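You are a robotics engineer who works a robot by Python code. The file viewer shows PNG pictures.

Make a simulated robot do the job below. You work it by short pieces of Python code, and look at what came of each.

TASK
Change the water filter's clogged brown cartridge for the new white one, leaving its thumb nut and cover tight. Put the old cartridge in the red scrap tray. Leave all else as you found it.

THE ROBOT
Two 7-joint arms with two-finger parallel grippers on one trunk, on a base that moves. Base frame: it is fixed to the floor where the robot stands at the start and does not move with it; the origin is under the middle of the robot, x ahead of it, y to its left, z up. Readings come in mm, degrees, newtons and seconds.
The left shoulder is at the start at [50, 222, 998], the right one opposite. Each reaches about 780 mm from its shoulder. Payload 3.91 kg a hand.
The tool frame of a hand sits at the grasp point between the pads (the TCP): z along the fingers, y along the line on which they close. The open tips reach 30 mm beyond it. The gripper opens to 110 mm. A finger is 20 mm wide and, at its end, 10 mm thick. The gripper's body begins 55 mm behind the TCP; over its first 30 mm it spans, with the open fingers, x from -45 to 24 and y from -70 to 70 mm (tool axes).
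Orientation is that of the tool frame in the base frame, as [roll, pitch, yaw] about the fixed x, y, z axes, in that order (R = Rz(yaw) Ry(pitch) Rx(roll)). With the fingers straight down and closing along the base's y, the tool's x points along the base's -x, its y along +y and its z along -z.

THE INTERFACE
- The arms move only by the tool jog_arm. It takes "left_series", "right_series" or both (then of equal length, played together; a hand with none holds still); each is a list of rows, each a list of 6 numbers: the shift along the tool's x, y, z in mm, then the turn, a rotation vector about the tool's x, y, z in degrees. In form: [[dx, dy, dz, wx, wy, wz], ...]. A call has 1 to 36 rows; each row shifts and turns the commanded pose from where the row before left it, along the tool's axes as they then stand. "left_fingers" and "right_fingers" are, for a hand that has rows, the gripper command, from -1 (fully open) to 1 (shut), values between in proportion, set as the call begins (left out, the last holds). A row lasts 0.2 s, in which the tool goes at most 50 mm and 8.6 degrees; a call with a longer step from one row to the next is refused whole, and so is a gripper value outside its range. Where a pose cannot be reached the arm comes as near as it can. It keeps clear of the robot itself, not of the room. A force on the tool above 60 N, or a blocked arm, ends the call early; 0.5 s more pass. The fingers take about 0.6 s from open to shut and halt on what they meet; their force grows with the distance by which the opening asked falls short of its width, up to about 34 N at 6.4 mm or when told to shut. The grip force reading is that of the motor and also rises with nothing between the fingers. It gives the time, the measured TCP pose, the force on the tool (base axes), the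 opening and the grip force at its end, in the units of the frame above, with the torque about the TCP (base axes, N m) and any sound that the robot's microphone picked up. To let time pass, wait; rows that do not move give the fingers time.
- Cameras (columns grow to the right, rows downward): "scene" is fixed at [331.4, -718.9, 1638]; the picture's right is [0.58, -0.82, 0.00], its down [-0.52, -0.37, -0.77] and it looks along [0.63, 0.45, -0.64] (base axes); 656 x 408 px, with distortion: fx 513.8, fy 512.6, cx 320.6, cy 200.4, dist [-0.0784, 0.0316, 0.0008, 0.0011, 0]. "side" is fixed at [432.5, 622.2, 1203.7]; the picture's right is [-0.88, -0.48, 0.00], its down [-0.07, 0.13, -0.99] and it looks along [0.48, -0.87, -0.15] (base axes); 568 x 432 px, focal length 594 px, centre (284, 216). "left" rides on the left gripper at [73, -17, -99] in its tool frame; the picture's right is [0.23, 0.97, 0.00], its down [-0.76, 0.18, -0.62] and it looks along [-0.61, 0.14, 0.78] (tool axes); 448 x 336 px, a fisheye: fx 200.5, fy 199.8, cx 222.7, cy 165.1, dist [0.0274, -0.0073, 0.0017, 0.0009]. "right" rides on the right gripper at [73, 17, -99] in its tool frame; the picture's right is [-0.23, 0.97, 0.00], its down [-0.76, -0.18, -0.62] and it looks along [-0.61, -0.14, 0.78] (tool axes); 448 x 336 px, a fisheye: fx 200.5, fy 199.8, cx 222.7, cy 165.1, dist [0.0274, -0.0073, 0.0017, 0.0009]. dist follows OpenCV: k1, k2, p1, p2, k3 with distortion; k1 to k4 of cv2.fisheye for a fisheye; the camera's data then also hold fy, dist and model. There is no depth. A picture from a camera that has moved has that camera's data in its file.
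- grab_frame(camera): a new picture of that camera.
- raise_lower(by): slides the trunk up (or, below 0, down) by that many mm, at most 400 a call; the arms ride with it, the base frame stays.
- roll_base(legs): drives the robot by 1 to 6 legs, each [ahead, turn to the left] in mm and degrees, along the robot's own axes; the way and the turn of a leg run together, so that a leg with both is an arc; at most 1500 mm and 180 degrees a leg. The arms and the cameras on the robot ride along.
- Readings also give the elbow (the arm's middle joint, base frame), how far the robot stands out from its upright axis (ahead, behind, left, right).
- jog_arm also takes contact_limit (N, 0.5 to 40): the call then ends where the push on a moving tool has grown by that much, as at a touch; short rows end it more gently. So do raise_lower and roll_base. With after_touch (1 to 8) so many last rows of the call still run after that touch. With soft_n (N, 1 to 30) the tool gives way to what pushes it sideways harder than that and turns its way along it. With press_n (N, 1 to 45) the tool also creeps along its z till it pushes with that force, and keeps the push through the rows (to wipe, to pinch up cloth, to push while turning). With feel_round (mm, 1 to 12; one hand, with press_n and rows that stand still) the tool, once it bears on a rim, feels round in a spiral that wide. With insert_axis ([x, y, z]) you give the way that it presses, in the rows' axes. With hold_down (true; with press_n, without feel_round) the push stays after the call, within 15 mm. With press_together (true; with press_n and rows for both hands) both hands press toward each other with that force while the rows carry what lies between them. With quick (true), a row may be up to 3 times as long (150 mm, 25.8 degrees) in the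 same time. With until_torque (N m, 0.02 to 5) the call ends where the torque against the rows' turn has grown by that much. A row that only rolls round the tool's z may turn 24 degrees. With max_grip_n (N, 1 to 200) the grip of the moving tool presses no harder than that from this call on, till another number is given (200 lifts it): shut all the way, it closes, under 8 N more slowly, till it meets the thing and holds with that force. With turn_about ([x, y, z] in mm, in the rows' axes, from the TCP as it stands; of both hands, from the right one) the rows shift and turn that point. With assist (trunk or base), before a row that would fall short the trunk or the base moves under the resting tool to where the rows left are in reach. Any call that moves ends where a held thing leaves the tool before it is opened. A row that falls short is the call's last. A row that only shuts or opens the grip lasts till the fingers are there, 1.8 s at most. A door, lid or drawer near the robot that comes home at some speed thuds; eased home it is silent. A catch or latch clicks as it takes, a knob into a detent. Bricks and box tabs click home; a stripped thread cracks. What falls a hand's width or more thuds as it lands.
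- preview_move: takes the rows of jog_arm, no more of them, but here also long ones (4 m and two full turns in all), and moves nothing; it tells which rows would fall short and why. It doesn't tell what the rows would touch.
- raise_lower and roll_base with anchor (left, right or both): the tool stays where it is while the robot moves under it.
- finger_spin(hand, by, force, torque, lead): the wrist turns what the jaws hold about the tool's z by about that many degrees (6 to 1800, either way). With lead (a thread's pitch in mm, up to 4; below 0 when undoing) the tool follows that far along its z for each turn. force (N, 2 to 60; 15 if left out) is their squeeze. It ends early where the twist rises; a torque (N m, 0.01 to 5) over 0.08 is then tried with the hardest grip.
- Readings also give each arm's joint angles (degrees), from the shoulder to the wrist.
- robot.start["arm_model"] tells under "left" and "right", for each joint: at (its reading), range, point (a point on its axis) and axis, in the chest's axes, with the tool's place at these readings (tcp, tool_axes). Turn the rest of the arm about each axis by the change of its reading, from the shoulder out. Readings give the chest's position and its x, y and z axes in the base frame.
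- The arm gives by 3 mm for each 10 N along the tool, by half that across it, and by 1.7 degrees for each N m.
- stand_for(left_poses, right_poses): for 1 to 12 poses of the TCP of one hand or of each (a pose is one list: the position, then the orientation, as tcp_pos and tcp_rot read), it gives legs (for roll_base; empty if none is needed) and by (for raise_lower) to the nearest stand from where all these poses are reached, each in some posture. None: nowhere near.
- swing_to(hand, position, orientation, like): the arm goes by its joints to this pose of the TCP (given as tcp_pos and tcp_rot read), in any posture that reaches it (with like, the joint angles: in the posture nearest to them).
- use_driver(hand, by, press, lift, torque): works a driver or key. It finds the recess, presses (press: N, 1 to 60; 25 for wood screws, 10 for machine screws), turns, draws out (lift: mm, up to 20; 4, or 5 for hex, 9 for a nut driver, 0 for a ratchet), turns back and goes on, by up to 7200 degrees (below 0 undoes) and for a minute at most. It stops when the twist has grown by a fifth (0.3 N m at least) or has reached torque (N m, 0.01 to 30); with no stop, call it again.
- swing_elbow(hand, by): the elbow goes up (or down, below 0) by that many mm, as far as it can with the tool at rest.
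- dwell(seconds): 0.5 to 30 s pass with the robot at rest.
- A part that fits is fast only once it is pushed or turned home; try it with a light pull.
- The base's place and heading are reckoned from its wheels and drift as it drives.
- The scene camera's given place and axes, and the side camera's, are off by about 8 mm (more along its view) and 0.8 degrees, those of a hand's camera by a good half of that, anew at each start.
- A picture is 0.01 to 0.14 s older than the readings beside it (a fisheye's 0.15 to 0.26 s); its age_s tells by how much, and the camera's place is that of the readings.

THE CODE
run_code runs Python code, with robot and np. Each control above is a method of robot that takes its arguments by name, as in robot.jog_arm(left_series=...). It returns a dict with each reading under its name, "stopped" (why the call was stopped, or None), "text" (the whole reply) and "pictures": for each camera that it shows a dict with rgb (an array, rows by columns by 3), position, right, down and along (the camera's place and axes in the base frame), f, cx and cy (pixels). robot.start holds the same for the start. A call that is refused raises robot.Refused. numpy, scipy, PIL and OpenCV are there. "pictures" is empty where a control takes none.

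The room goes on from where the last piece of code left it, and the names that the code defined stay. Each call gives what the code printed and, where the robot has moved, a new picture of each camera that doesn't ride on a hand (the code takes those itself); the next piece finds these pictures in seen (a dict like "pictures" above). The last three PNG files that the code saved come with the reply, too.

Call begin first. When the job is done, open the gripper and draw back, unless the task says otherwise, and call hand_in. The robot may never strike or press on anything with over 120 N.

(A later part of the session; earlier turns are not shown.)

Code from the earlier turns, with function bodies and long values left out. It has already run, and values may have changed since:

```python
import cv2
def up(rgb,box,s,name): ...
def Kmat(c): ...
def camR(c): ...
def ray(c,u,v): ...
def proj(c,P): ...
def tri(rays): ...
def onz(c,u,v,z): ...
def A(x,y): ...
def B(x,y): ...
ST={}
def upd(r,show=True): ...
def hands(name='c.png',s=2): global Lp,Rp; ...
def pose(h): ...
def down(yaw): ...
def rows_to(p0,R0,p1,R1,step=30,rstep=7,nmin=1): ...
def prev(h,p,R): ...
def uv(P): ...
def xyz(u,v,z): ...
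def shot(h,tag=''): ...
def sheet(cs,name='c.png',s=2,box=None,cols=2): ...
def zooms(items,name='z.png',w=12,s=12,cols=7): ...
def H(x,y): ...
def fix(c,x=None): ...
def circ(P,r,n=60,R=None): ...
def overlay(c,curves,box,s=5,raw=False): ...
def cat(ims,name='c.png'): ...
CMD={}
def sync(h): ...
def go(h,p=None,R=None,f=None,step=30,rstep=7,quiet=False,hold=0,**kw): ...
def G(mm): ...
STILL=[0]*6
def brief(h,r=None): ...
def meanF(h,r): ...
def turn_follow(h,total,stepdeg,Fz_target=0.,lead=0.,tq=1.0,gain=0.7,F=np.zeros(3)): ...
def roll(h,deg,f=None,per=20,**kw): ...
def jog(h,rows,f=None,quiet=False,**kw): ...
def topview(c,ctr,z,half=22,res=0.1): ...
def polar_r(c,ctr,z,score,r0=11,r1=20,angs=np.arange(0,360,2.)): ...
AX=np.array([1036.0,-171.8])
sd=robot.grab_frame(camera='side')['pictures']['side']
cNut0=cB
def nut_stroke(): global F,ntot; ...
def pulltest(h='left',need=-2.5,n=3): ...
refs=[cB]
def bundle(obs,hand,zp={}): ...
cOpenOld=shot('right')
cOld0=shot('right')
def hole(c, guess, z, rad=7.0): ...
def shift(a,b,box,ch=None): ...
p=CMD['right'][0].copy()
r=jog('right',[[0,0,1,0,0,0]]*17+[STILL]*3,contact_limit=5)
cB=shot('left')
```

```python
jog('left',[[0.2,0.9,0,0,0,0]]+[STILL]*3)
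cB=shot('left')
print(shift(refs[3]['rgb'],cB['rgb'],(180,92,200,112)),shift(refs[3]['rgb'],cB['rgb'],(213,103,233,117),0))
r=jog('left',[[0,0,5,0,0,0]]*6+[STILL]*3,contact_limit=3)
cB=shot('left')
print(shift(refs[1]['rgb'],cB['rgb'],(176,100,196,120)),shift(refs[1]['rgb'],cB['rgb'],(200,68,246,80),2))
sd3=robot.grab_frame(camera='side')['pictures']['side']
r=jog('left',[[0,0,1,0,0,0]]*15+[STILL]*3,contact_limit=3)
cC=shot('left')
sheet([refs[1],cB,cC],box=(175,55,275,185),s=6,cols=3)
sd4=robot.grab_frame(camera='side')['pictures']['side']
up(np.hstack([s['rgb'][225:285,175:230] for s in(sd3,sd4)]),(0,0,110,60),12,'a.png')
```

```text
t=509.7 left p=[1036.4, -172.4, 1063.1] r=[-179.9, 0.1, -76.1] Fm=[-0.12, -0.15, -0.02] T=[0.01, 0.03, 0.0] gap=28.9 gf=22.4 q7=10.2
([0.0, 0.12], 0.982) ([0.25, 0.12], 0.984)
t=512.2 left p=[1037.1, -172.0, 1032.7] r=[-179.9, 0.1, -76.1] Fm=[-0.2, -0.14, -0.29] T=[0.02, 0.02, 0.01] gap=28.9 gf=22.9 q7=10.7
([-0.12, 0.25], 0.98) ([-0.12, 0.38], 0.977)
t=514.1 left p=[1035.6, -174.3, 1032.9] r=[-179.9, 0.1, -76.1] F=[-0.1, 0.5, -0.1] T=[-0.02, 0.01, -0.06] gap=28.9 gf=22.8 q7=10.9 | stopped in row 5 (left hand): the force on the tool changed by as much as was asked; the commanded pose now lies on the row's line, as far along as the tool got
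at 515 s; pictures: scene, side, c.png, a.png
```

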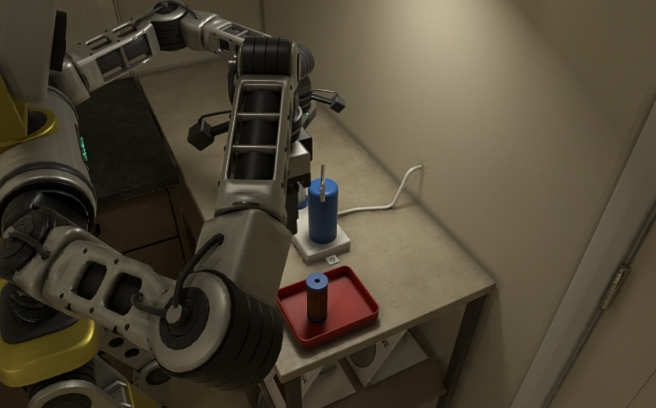

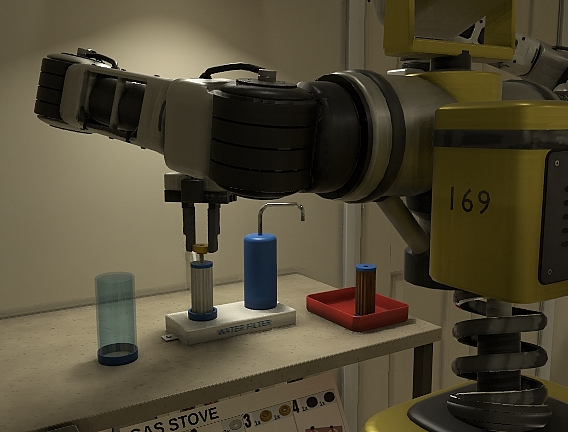

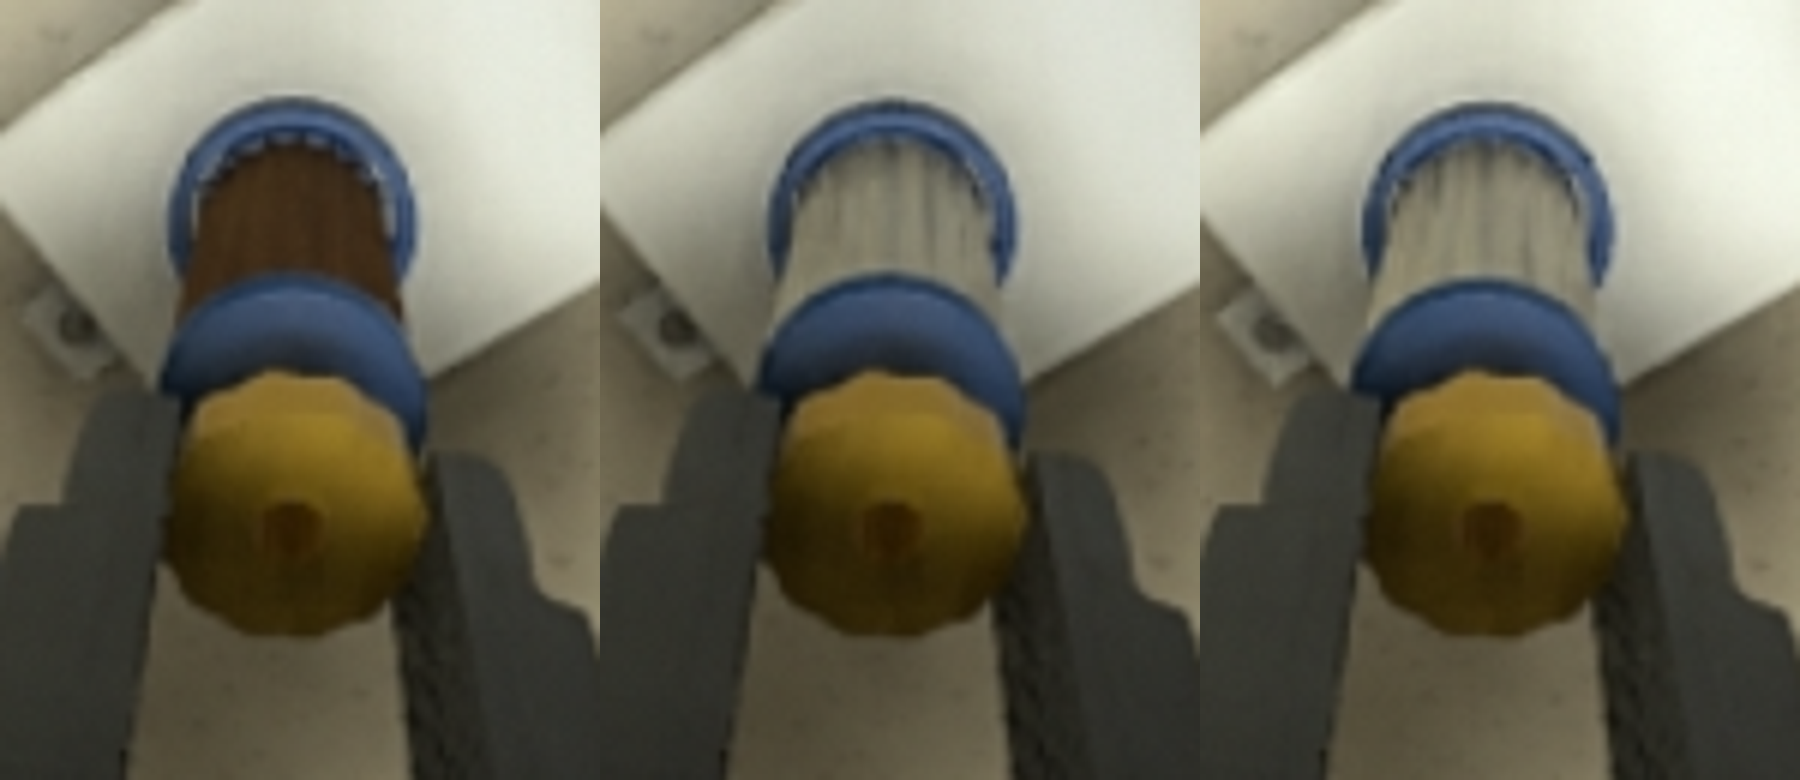

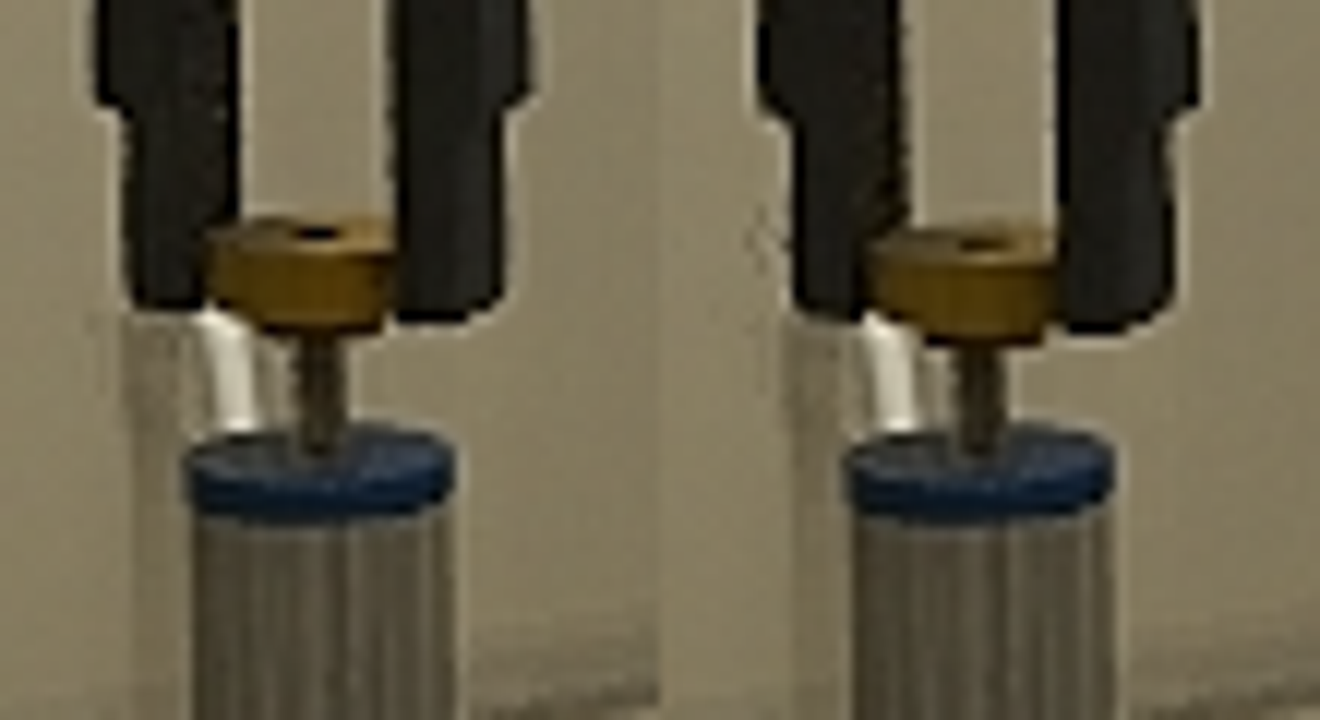

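```python
for i in range(4):
    r=jog('left',[[0,0,0.5,0,0,0]]+[STILL]*6)
    F=meanF('left',r)
    if F[2]>4: break
cC=shot('left')
print(shift(refs[1]['rgb'],cC['rgb'],(176,100,196,120)),shift(refs[1]['rgb'],cC['rgb'],(200,68,246,80),2),'nut',shift(refs[1]['rgb'],cC['rgb'],(208,135,240,165),0))
sheet([refs[0],refs[1],cC],box=(175,55,275,185),s=6,cols=3)
sd4=robot.grab_frame(camera='side')['pictures']['side']
up(np.hstack([s['rgb'][225:285,175:230] for s in(sd3,sd4)]),(0,0,110,60),12,'a.png')
```

```text
t=516.1 left p=[1035.7, -174.2, 1032.9] r=[-179.9, 0.1, -76.1] Fm=[-0.19, -0.09, 0.02] T=[-0.02, 0.01, 0.01] gap=28.9 gf=23.4 q7=10.9
t=517.6 left p=[1035.6, -174.2, 1032.9] r=[-179.9, 0.1, -76.1] Fm=[0.09, -0.24, 2.44] T=[0.0, -0.03, 0.01] gap=28.9 gf=22.0 q7=10.9
t=519.1 left p=[1035.6, -174.3, 1032.9] r=[-179.8, 0.1, -76.1] Fm=[0.01, 0.44, 4.37] T=[0.06, -0.01, 0.0] gap=28.9 gf=22.7 q7=10.9
([-0.62, 1.0], 0.972) ([-0.62, 0.88], 0.98) nut ([0.0, 0.0], 0.997)
at 520 s; pictures: scene, side, c.png, a.png
```

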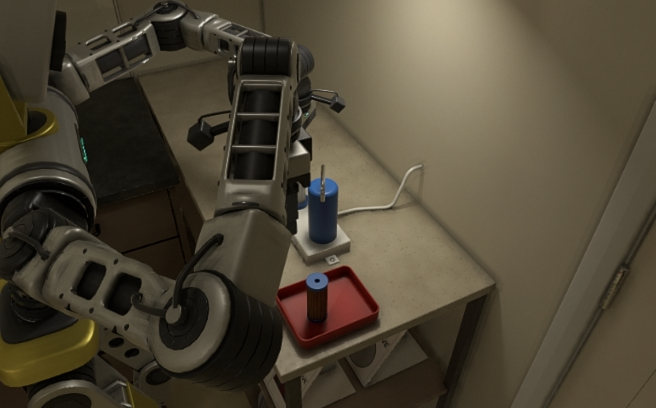

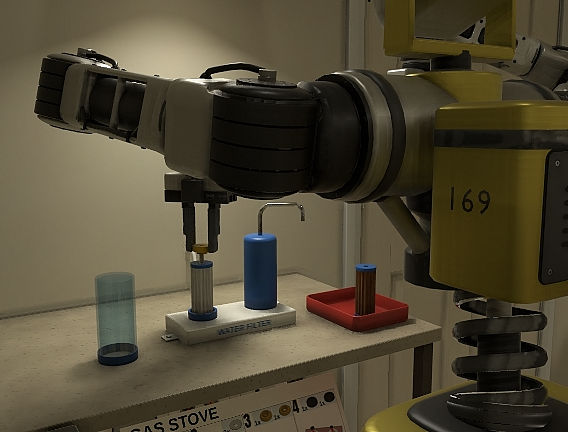

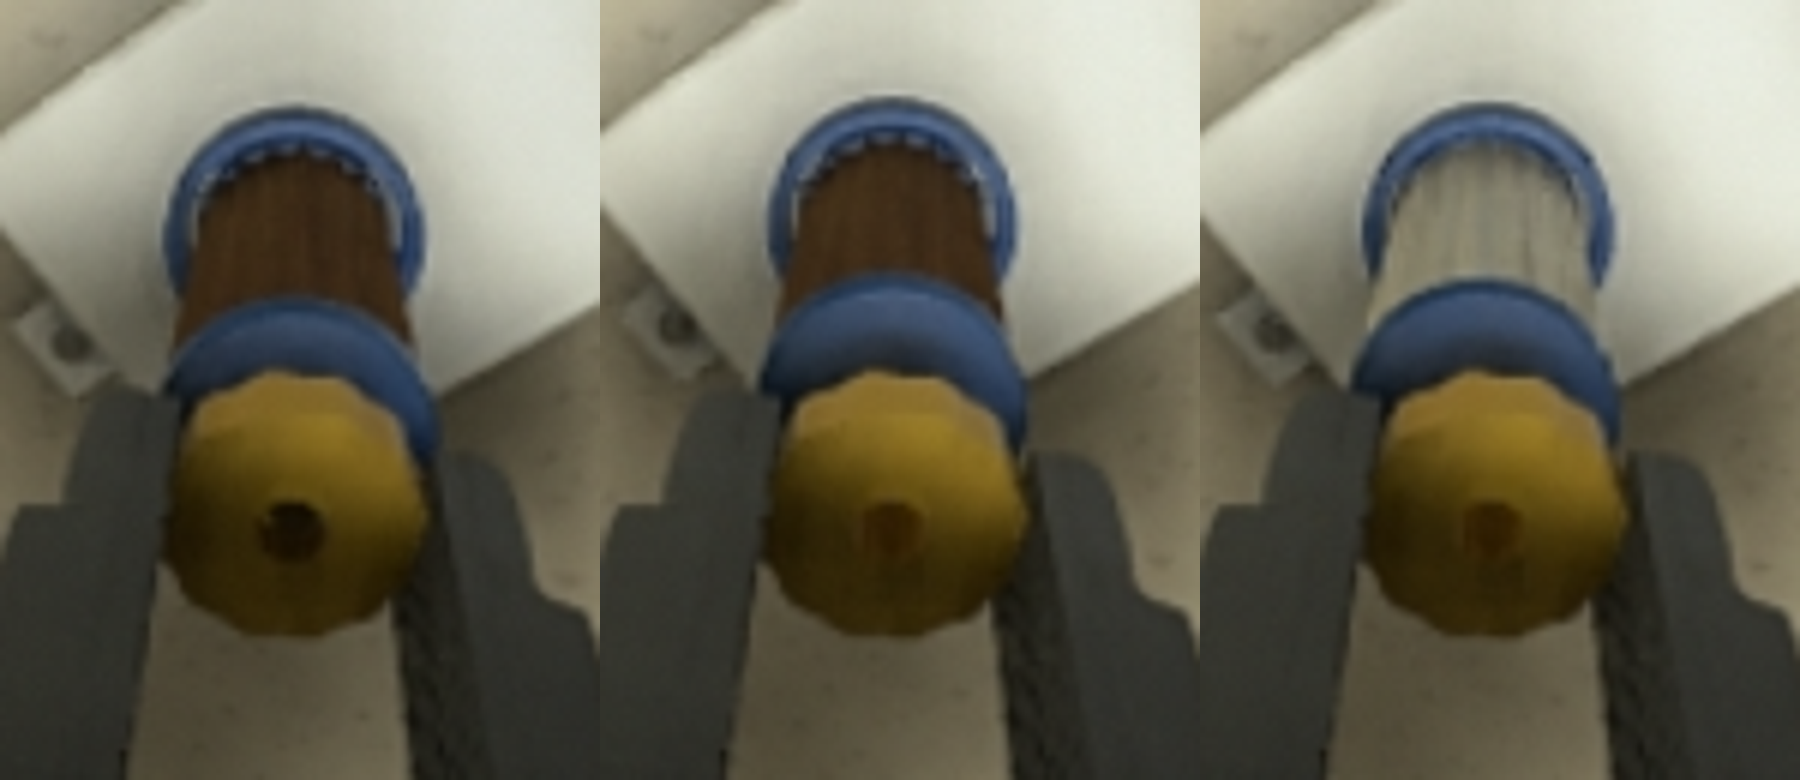

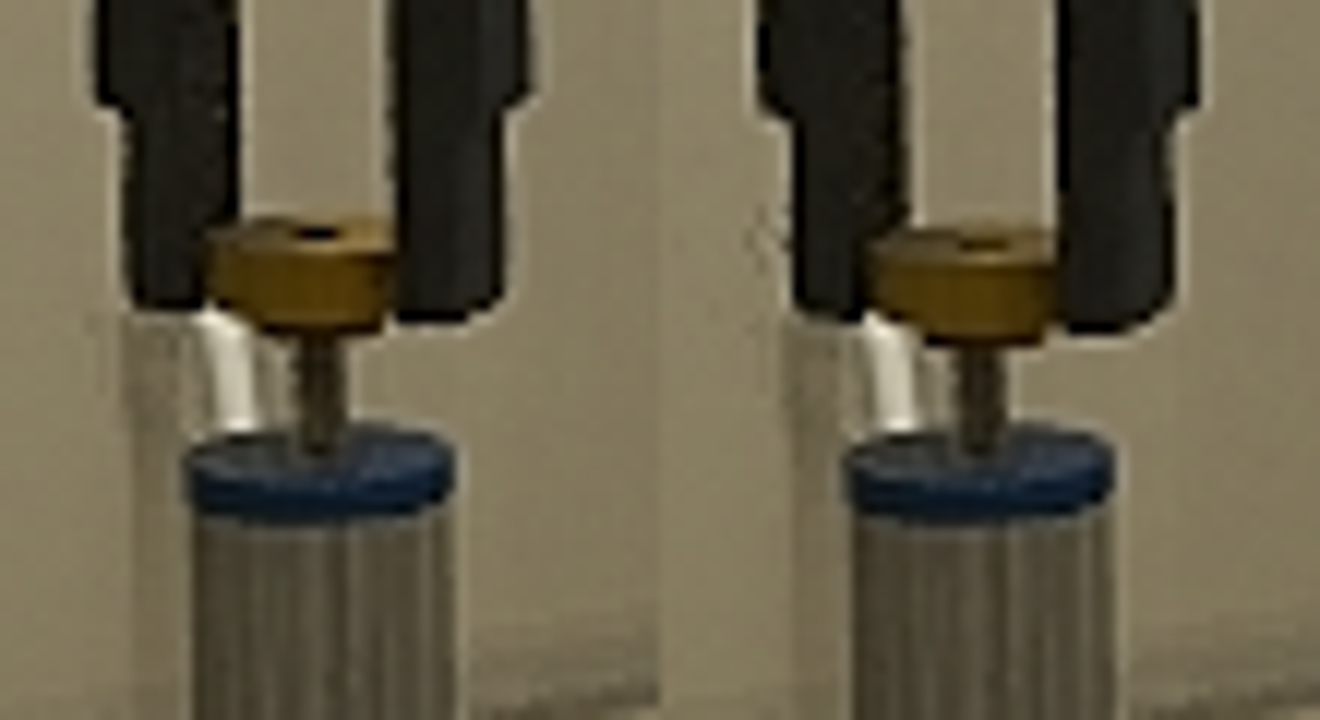

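```python
def blue_fit(c,z,rad,ctr,angs,inner=False):
    # fit the outer edge of the blue seat ring; gives the axis in the tool frame
    a,r=polar_r(c,ctr,z,lambda v:v[:,0],r0=rad-3,r1=rad+3,angs=angs)
    t=np.radians(a); M=np.c_[np.cos(t),np.sin(t),np.ones_like(t)]
    k=np.linalg.lstsq(M,r,rcond=None)[0]
    P=np.r_[np.array(ctr)+k[:2],z]; return c['Rt'].inv().apply(P-c['tcp']),k[2]
def ringpix(c,box=(198,66,250,104)):
    im=c['rgb'].astype(np.float32); x0,y0,x1,y1=box
    s=8; I=cv2.resize(im[y0:y1,x0:x1,0],None,fx=s,fy=s,interpolation=cv2.INTER_CUBIC)
    cs_,_=cv2.findContours((I<135).astype(np.uint8),cv2.RETR_EXTERNAL,cv2.CHAIN_APPROX_NONE)
    P=max(cs_,key=len)[:,0].astype(float); top=P[:,1].min(); P=P[P[:,1]<top+20*s]
    P=(P+0.5)/s-0.5+[x0,y0]
    k=np.linalg.lstsq(np.c_[2*P,np.ones(len(P))],(P**2).sum(1),rcond=None)[0]
    return k[:2].round(2).tolist(),round(float(np.sqrt(k[2]+k[0]**2+k[1]**2)),2)
for c in refs+[cC]: print(ringpix(c,(198,62,250,104)),c['tcp'])
jog('left',[[0,0,-2.5,0,0,0]]+[STILL]*2,quiet=True)
jog('left',[[-0.5,-0.9,0,0,0,0]]+[STILL]*3)
cC=shot('left'); print(ringpix(cC,(198,62,250,104)))
print(shift(refs[1]['rgb'],cC['rgb'],(176,100,196,120)),shift(refs[1]['rgb'],cC['rgb'],(200,68,246,80),2))
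def creep(h,n,step=0.7,lim=3.0):
    for i in range(n):
        r=jog(h,[[0,0,step,0,0,0]]+[STILL]*3,quiet=True); F=meanF(h,r)
        if F[2]>lim: break
    brief(h,r); print('steps',i+1,'cmd',CMD[h][0]); return F
F=creep('left',8)
cC=shot('left'); print(ringpix(cC,(198,62,250,104)))
sheet([refs[0],refs[1],cC],box=(175,55,275,185),s=6,cols=3)
sd4=robot.grab_frame(camera='side')['pictures']['side']
up(np.hstack([s['rgb'][225:285,175:230] for s in(sd3,sd4)]),(0,0,110,60),12,'a.png')
```

```text
([223.06, 95.0], 22.76) [1037.6 -170.9 1023.7]
([223.01, 91.73], 21.02) [1035.9 -171.2 1033.8]
([222.89, 89.73], 20.55) [1036.9 -170.8 1043.6]
([222.93, 85.41], 19.05) [1036.9 -171.8 1063.5]
([222.29, 93.11], 21.43) [1035.6 -174.3 1032.9]
t=521.5 left p=[1035.8, -172.6, 1032.5] r=[-179.9, 0.1, -76.1] Fm=[0.25, -0.17, -0.42] T=[0.0, 0.0, -0.03] gap=28.9 gf=23.5 q7=10.8
([222.69, 92.95], 21.79)
([-0.12, 0.38], 0.976) ([-0.12, 0.38], 0.976)
t=529.2 left p=[1037.2, -170.4, 1028.1] r=[-179.9, 0.1, -76.1] Fm=[-0.08, 0.06, -0.26] T=[0.04, 0.0, 0.02] gap=28.9 gf=22.7 q7=10.9
steps 8 cmd [1036.7 -171.4 1027.8]
([223.67, 83.59], 13.92)
at 530 s; pictures: scene, side, c.png, a.png
```

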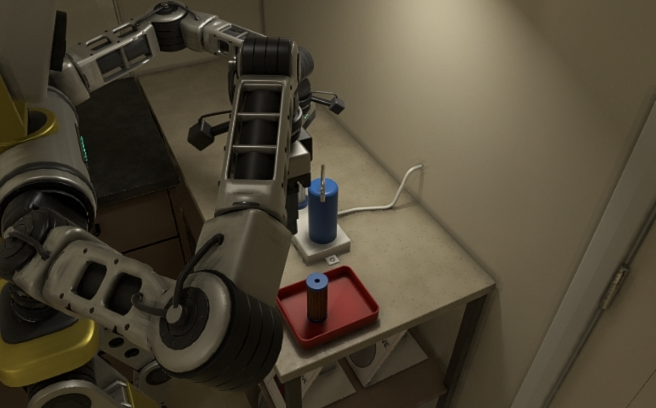

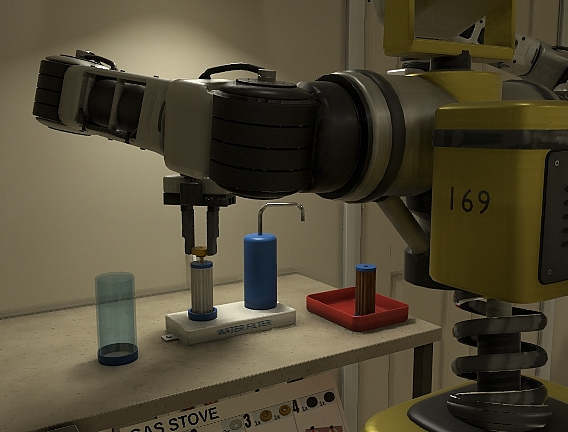

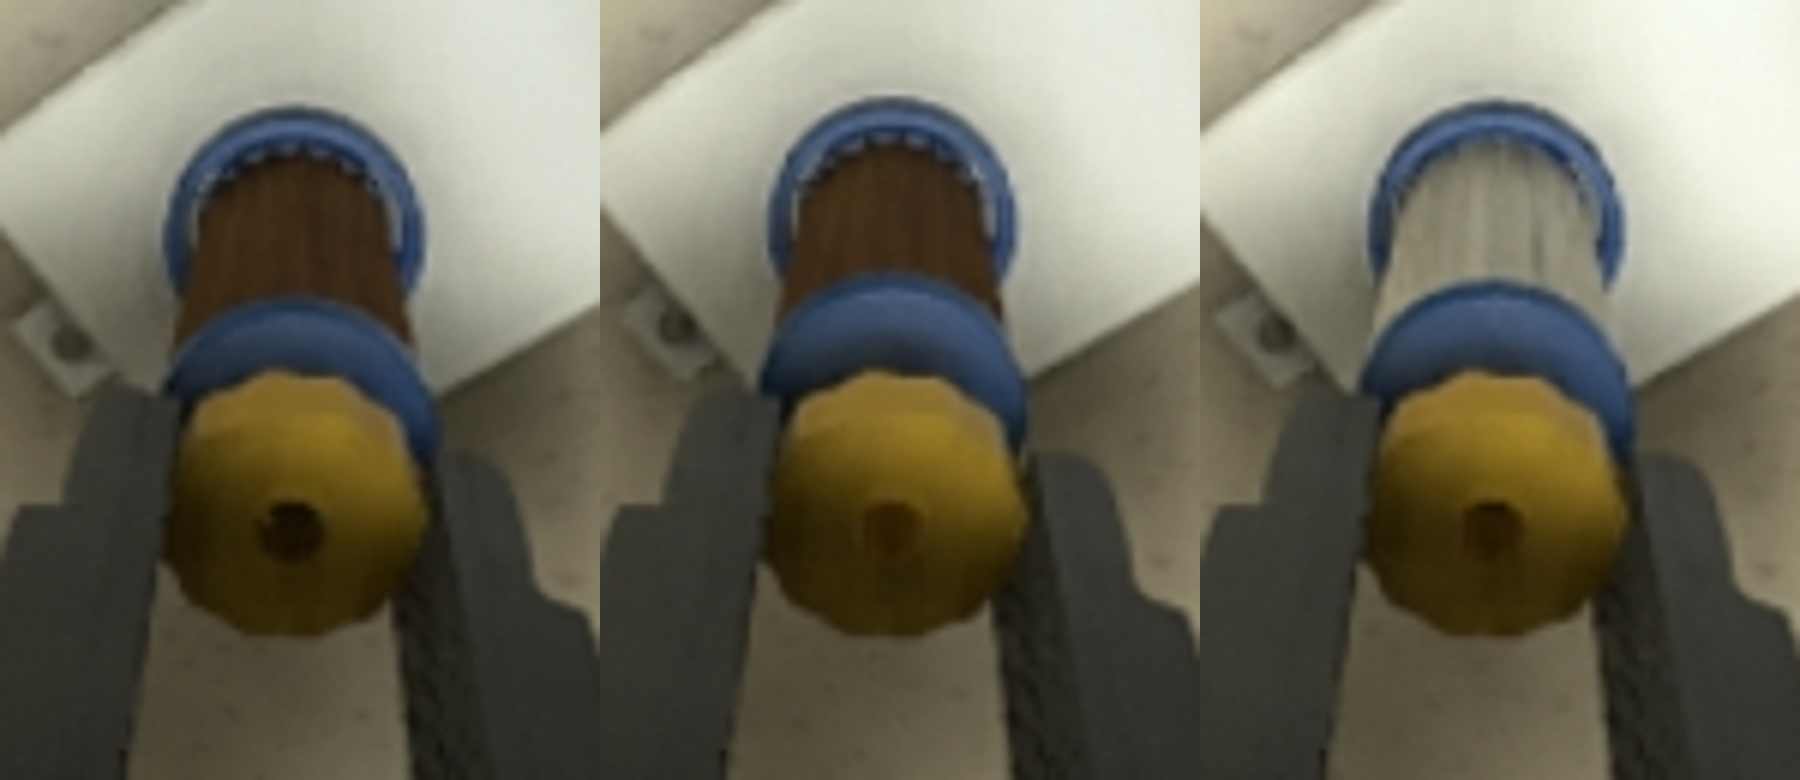

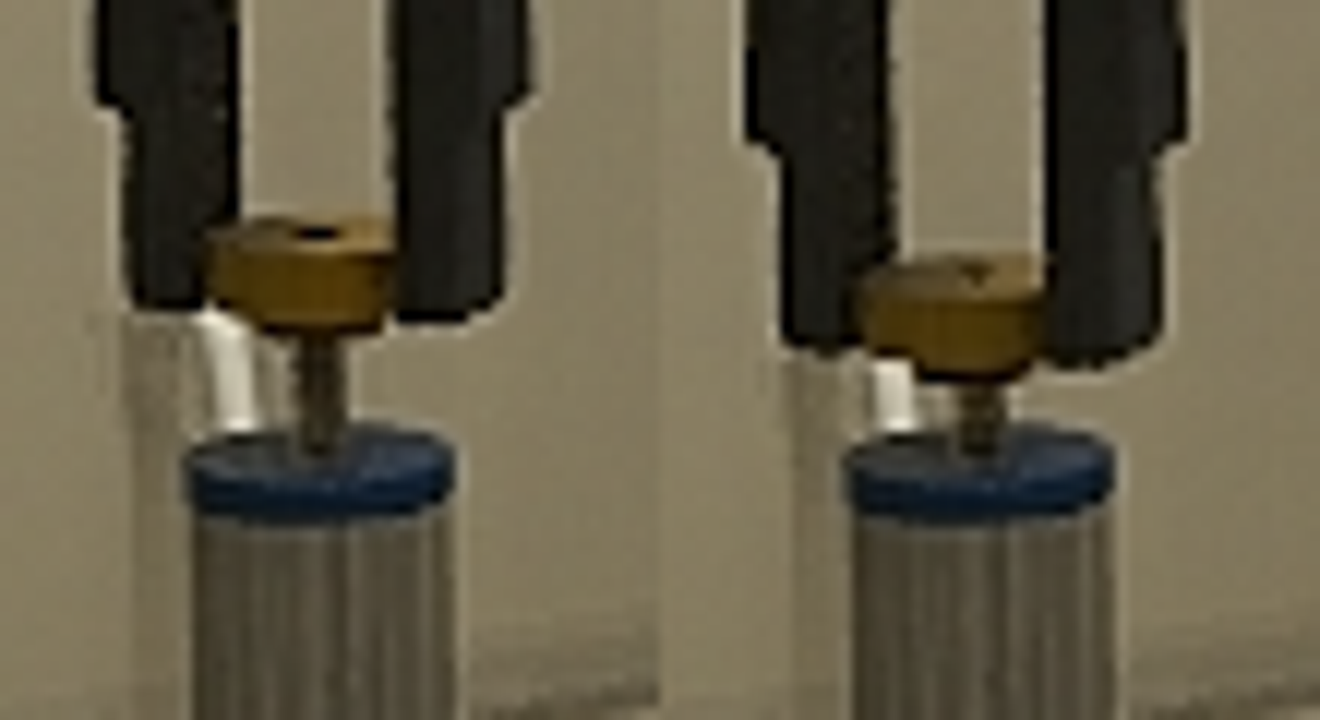

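```python
F=creep('left',3)
r=jog('left',[[0,0,0,0,0,-10]]*12+[STILL]*3,until_torque=0.3)
F=creep('left',12,lim=2.0)
zc=CMD['left'][0][2]
F=turn_follow('left',270,30,Fz_target=3.0,lead=1.5,F=F,tq=0.15)
cC=shot('left')
sheet([refs[0],cC],box=(175,55,275,185),s=6,cols=3)
sd4=robot.grab_frame(camera='side')['pictures']['side']
up(np.hstack([s['rgb'][225:285,175:230] for s in(sd3,sd4)]),(0,0,110,60),12,'a.png')
```

```text
t=532.4 left p=[1036.9, -171.3, 1027.1] r=[-180.0, 0.2, -76.1] Fm=[-1.71, 1.09, 0.6] T=[0.04, 0.07, 0.04] gap=28.9 gf=22.3 q7=10.7
steps 3 cmd [1036.7 -171.3 1025.8]
t=535.5 left p=[1036.6, -171.5, 1026.8] r=[179.9, -0.2, 44.3] Fm=[-3.06, -0.75, -1.13] T=[-0.04, 0.1, 0.02] gap=28.9 gf=22.3 q7=130.1
t=543.6 left p=[1035.8, -172.6, 1020.6] r=[179.9, 0.0, 43.9] Fm=[-2.39, -1.08, 3.78] T=[0.01, 0.03, 0.01] gap=28.9 gf=22.2 q7=129.8
steps 9 cmd [1036.6 -171.5 1019.4]
t=545.3 left p=[1035.6, -172.4, 1020.5] r=[-180.0, -0.1, 14.1] Fm=[-2.33, -0.72, 3.63] T=[0.0, 0.04, 0.03] gap=28.9 gf=22.9 q7=100.6
t=547.0 left p=[1035.9, -172.2, 1021.0] r=[-179.9, -0.1, -15.9] Fm=[-3.95, 1.88, 3.78] T=[0.01, 0.0, 0.02] gap=28.9 gf=22.2 q7=70.8
t=548.7 left p=[1036.0, -171.9, 1020.9] r=[-180.0, -0.1, -46.1] Fm=[-1.68, 0.15, 5.62] T=[-0.13, -0.03, 0.02] gap=28.9 gf=22.9 q7=40.7
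t=550.4 left p=[1036.3, -171.7, 1020.8] r=[180.0, -0.1, -76.1] Fm=[-0.25, -0.17, 2.49] T=[-0.01, 0.01, 0.0] gap=28.9 gf=22.8 q7=11.0
t=552.1 left p=[1036.9, -170.0, 1021.2] r=[-179.9, -0.1, -105.9] Fm=[0.73, -0.43, 3.08] T=[-0.02, 0.03, 0.0] gap=28.9 gf=22.5 q7=-18.7
t=553.8 left p=[1037.1, -170.2, 1021.1] r=[-179.9, -0.1, -136.1] Fm=[-0.15, -0.46, 4.54] T=[0.0, 0.07, -0.01] gap=28.9 gf=22.9 q7=-48.8
t=555.5 left p=[1037.2, -170.4, 1021.0] r=[-179.9, 0.0, -165.8] Fm=[2.81, -1.06, 4.8] T=[0.0, 0.05, 0.04] gap=28.9 gf=22.2 q7=-78.5
t=557.2 left p=[1036.5, -171.2, 1019.6] r=[-179.9, 0.1, 164.2] Fm=[0.39, -0.15, 2.78] T=[0.03, 0.03, 0.03] gap=28.9 gf=22.2 q7=-108.3
t=558.9 left p=[1036.4, -171.4, 1019.5] r=[-179.9, 0.1, 134.4] Fm=[1.96, -2.71, 4.31] T=[0.09, 0.08, 0.0] gap=28.9 gf=22.1 q7=-138.2
at 559 s; pictures: scene, side, c.png, a.png
```

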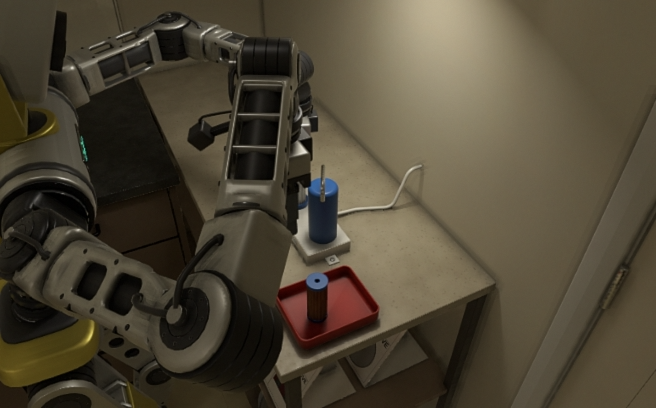

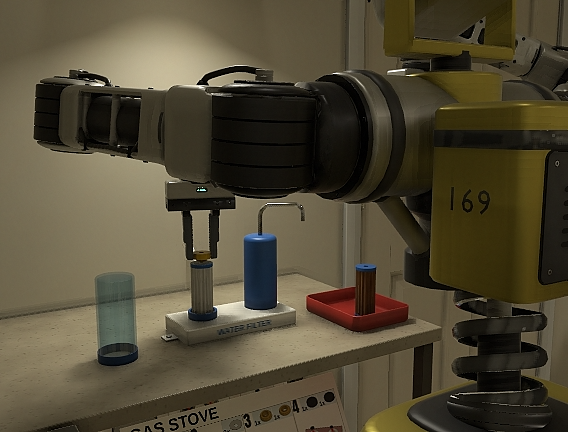

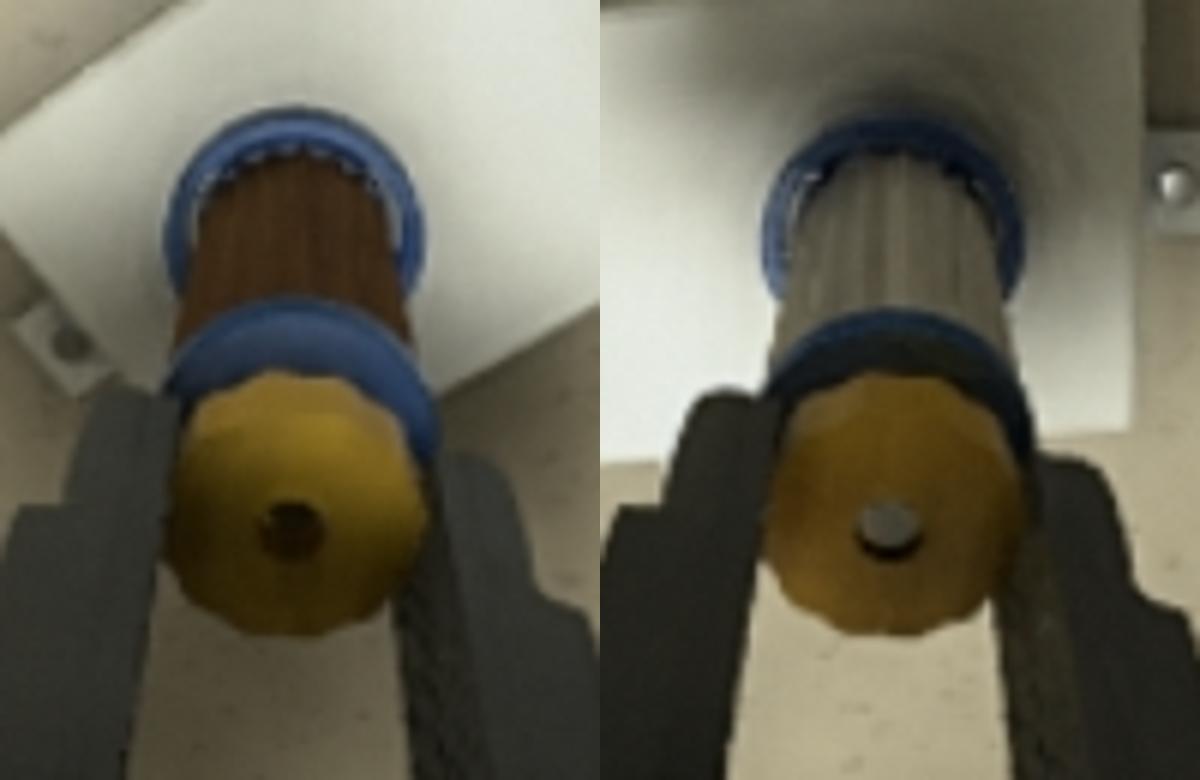

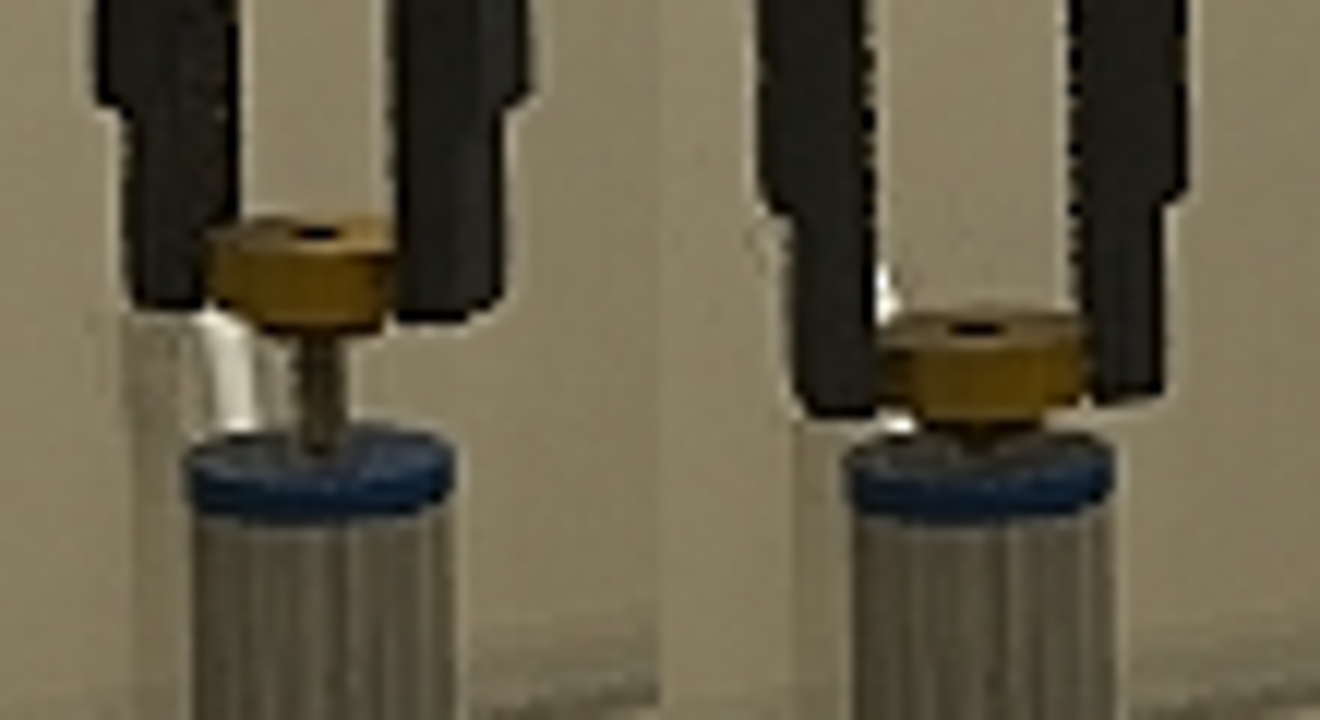

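```python
free=pulltest(n=6); print('free',free)
assert not free
ntot=270
def nut_on(nsteps=9,tq=0.12):
    global ntot,F
    z=1021.5-ntot/360*1.5
    jog('left',[STILL]*3,f=G(44),quiet=True)
    go('left',[*AX,z],down(134),quiet=True)
    roll('left',-270,quiet=True)
    go('left',[*AX,z],down(44),hold=1,quiet=True)
    jog('left',[STILL]*4,f=1,max_grip_n=10,quiet=True)
    r=jog('left',[STILL]*3,f=1,max_grip_n=25)
    F=meanF('left',r)
    for i in range(nsteps):
        F=turn_follow('left',30,30,Fz_target=1.0,lead=1.5,F=F,tq=tq); ntot+=30
        if ST['stopped'] or ST['left_ft_torque'][2]>0.1: return True
    return False
jog('left',[[0,0,1,0,0,0]]+[STILL]*2,quiet=True)
for k in range(3):
    t=nut_on(); print('total',ntot,t)
    if t: break
cC=shot('left')
sheet([cNut0,cC],box=(175,55,275,185),s=6,cols=3)
sd4=robot.grab_frame(camera='side')['pictures']['side']
up(np.hstack([s['rgb'][225:285,175:230] for s in(sd,sd4)]),(0,0,110,60),12,'a.png')
```

```text
t=560.3 left p=[1036.3, -171.4, 1019.5] r=[-179.9, 0.2, 134.3] Fm=[1.99, -2.12, 2.65] T=[0.04, 0.03, 0.01] gap=28.9 gf=22.7 q7=-138.2
t=561.2 left p=[1036.3, -171.4, 1019.5] r=[-179.9, 0.2, 134.3] Fm=[2.15, -2.05, 2.36] T=[0.0, -0.01, 0.03] gap=28.9 gf=22.6 q7=-138.2
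t=562.1 left p=[1036.4, -171.5, 1019.5] r=[-179.9, 0.1, 134.4] Fm=[0.92, -0.49, 0.31] T=[0.01, -0.02, -0.04] gap=28.9 gf=23.0 q7=-138.2
t=563.0 left p=[1036.4, -171.4, 1019.5] r=[-179.9, 0.1, 134.4] Fm=[1.34, -2.67, -4.01] T=[-0.02, -0.03, -0.01] gap=28.9 gf=22.3 q7=-138.1
free False
t=571.5 left p=[1036.6, -170.4, 1019.1] r=[-180.0, 0.1, 44.1] Fm=[0.16, -0.12, 0.16] T=[0.03, -0.01, -0.02] gap=28.9 gf=22.5 q7=129.9
t=573.2 left p=[1036.6, -170.5, 1019.0] r=[-179.9, 0.1, 13.9] Fm=[1.09, 0.21, -0.15] T=[0.01, 0.03, -0.03] gap=28.9 gf=22.6 q7=100.3
t=574.9 left p=[1036.6, -170.6, 1018.9] r=[-179.9, 0.1, -15.8] Fm=[0.25, -0.04, 0.26] T=[0.02, -0.03, 0.01] gap=28.9 gf=22.6 q7=70.8
t=576.6 left p=[1036.5, -170.7, 1018.8] r=[180.0, 0.1, -45.9] Fm=[-0.67, -0.88, -0.44] T=[-0.04, -0.02, -0.04] gap=28.9 gf=22.5 q7=41.0
t=578.3 left p=[1036.4, -170.7, 1018.7] r=[-180.0, 0.0, -76.0] Fm=[-0.36, 0.34, 2.82] T=[0.02, 0.0, 0.01] gap=28.9 gf=22.7 q7=11.3
t=580.0 left p=[1036.3, -170.7, 1018.6] r=[-180.0, 0.1, -105.9] Fm=[-0.12, -0.35, 2.66] T=[0.03, 0.01, -0.01] gap=28.9 gf=23.2 q7=-18.6
t=581.7 left p=[1036.5, -172.1, 1019.7] r=[-179.9, 0.0, -135.8] Fm=[-0.07, -0.03, -0.06] T=[-0.01, 0.0, 0.01] gap=28.9 gf=22.2 q7=-48.2
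t=583.4 left p=[1036.4, -172.0, 1019.6] r=[-179.9, 0.1, -165.8] Fm=[0.12, -0.07, 0.24] T=[0.0, -0.01, -0.02] gap=28.9 gf=22.4 q7=-78.2
t=585.1 left p=[1036.4, -172.0, 1019.5] r=[-179.9, 0.2, 164.2] Fm=[-0.01, -0.23, 0.36] T=[0.0, 0.01, -0.01] gap=28.9 gf=22.7 q7=-108.1
t=586.8 left p=[1036.5, -171.9, 1019.4] r=[-179.9, 0.1, 134.2] Fm=[0.47, -0.16, 2.15] T=[0.03, 0.02, -0.01] gap=28.9 gf=22.6 q7=-138.1
total 540 False
t=594.9 left p=[1036.9, -172.3, 1018.1] r=[-179.9, 0.2, 44.2] Fm=[-0.15, 0.23, -0.24] T=[-0.02, 0.03, 0.01] gap=29.0 gf=22.8 q7=130.5
t=596.6 left p=[1036.9, -172.4, 1018.0] r=[-180.0, 0.1, 14.2] Fm=[1.91, 1.31, 0.45] T=[-0.01, -0.03, 0.02] gap=29.0 gf=22.5 q7=100.9
t=598.3 left p=[1036.9, -172.6, 1017.9] r=[-179.9, 0.2, -16.1] Fm=[-0.21, -0.23, 0.0] T=[-0.05, -0.01, 0.0] gap=29.0 gf=22.7 q7=70.9
t=600.0 left p=[1036.8, -172.7, 1017.7] r=[-180.0, 0.2, -46.1] Fm=[-0.27, -0.04, 0.16] T=[0.0, -0.05, -0.04] gap=29.0 gf=22.6 q7=41.1
t=601.7 left p=[1036.1, -171.7, 1019.1] r=[-179.9, 0.1, -76.0] Fm=[-0.09, -0.21, 0.26] T=[-0.02, 0.0, -0.02] gap=29.0 gf=22.6 q7=11.4
t=603.4 left p=[1036.0, -171.7, 1019.0] r=[-179.9, 0.2, -106.0] Fm=[0.33, 0.19, -0.29] T=[-0.01, 0.0, 0.0] gap=29.0 gf=22.6 q7=-18.4
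t=605.1 left p=[1035.9, -171.6, 1018.9] r=[-179.8, 0.0, -135.9] Fm=[-0.61, -0.89, 2.21] T=[0.02, 0.0, 0.03] gap=29.0 gf=23.0 q7=-48.2
t=606.8 left p=[1035.8, -171.5, 1018.8] r=[-179.9, 0.1, -166.0] Fm=[0.18, -0.49, 0.18] T=[0.0, -0.04, 0.0] gap=29.0 gf=22.7 q7=-78.1
t=608.5 left p=[1035.8, -171.3, 1018.7] r=[-179.9, 0.0, 163.9] Fm=[0.09, 0.28, 1.95] T=[-0.01, 0.04, -0.05] gap=29.0 gf=22.7 q7=-108.2
t=610.2 left p=[1036.0, -171.2, 1018.6] r=[-180.0, 0.0, 133.9] Fm=[-1.43, -1.13, 0.22] T=[-0.01, -0.02, -0.03] gap=29.0 gf=22.7 q7=-138.3
total 810 False
t=618.0 left p=[1035.2, -171.2, 1017.8] r=[-179.9, 0.0, 44.3] Fm=[0.06, 0.07, -0.32] T=[-0.02, 0.01, 0.04] gap=28.7 gf=22.5 q7=130.8
t=619.7 left p=[1035.1, -171.0, 1017.7] r=[-180.0, -0.2, 14.0] Fm=[-2.71, -1.18, 0.06] T=[0.0, -0.07, 0.01] gap=28.7 gf=22.2 q7=100.9
t=621.4 left p=[1035.0, -171.1, 1015.8] r=[179.9, -0.1, -16.0] Fm=[-2.42, 2.5, 2.0] T=[-0.05, -0.02, 0.01] gap=28.7 gf=22.8 q7=71.2
t=623.1 left p=[1035.2, -170.9, 1015.7] r=[-179.9, -0.2, -45.6] Fm=[2.12, 1.29, 0.27] T=[0.0, -0.02, 0.07] gap=28.7 gf=22.5 q7=41.8
t=624.8 left p=[1035.4, -170.8, 1015.6] r=[-180.0, -0.1, -75.8] Fm=[0.4, 0.06, 0.32] T=[0.02, -0.02, -0.05] gap=28.7 gf=22.5 q7=11.6
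t=626.5 left p=[1037.1, -171.4, 1017.7] r=[180.0, -0.1, -105.9] Fm=[0.73, 0.26, 2.59] T=[0.02, 0.02, 0.02] gap=28.7 gf=22.7 q7=-18.4
t=628.2 left p=[1037.3, -171.5, 1017.6] r=[180.0, -0.1, -135.9] Fm=[2.24, 0.98, 0.34] T=[-0.01, -0.01, 0.01] gap=28.7 gf=22.5 q7=-48.4
t=629.9 left p=[1037.5, -171.7, 1017.5] r=[-180.0, -0.2, -165.8] Fm=[0.82, 0.39, 2.85] T=[0.02, -0.01, 0.0] gap=28.7 gf=22.8 q7=-78.4
t=631.6 left p=[1036.6, -171.4, 1017.2] r=[180.0, 0.0, 164.1] Fm=[2.18, 1.18, 0.0] T=[-0.04, -0.01, -0.02] gap=28.7 gf=22.7 q7=-108.3
t=633.3 left p=[1036.4, -171.6, 1017.1] r=[180.0, 0.0, 134.0] Fm=[0.41, 0.12, 2.74] T=[0.02, 0.02, 0.03] gap=28.7 gf=22.9 q7=-138.4
total 1080 False
at 634 s; pictures: scene, side, c.png, a.png
```

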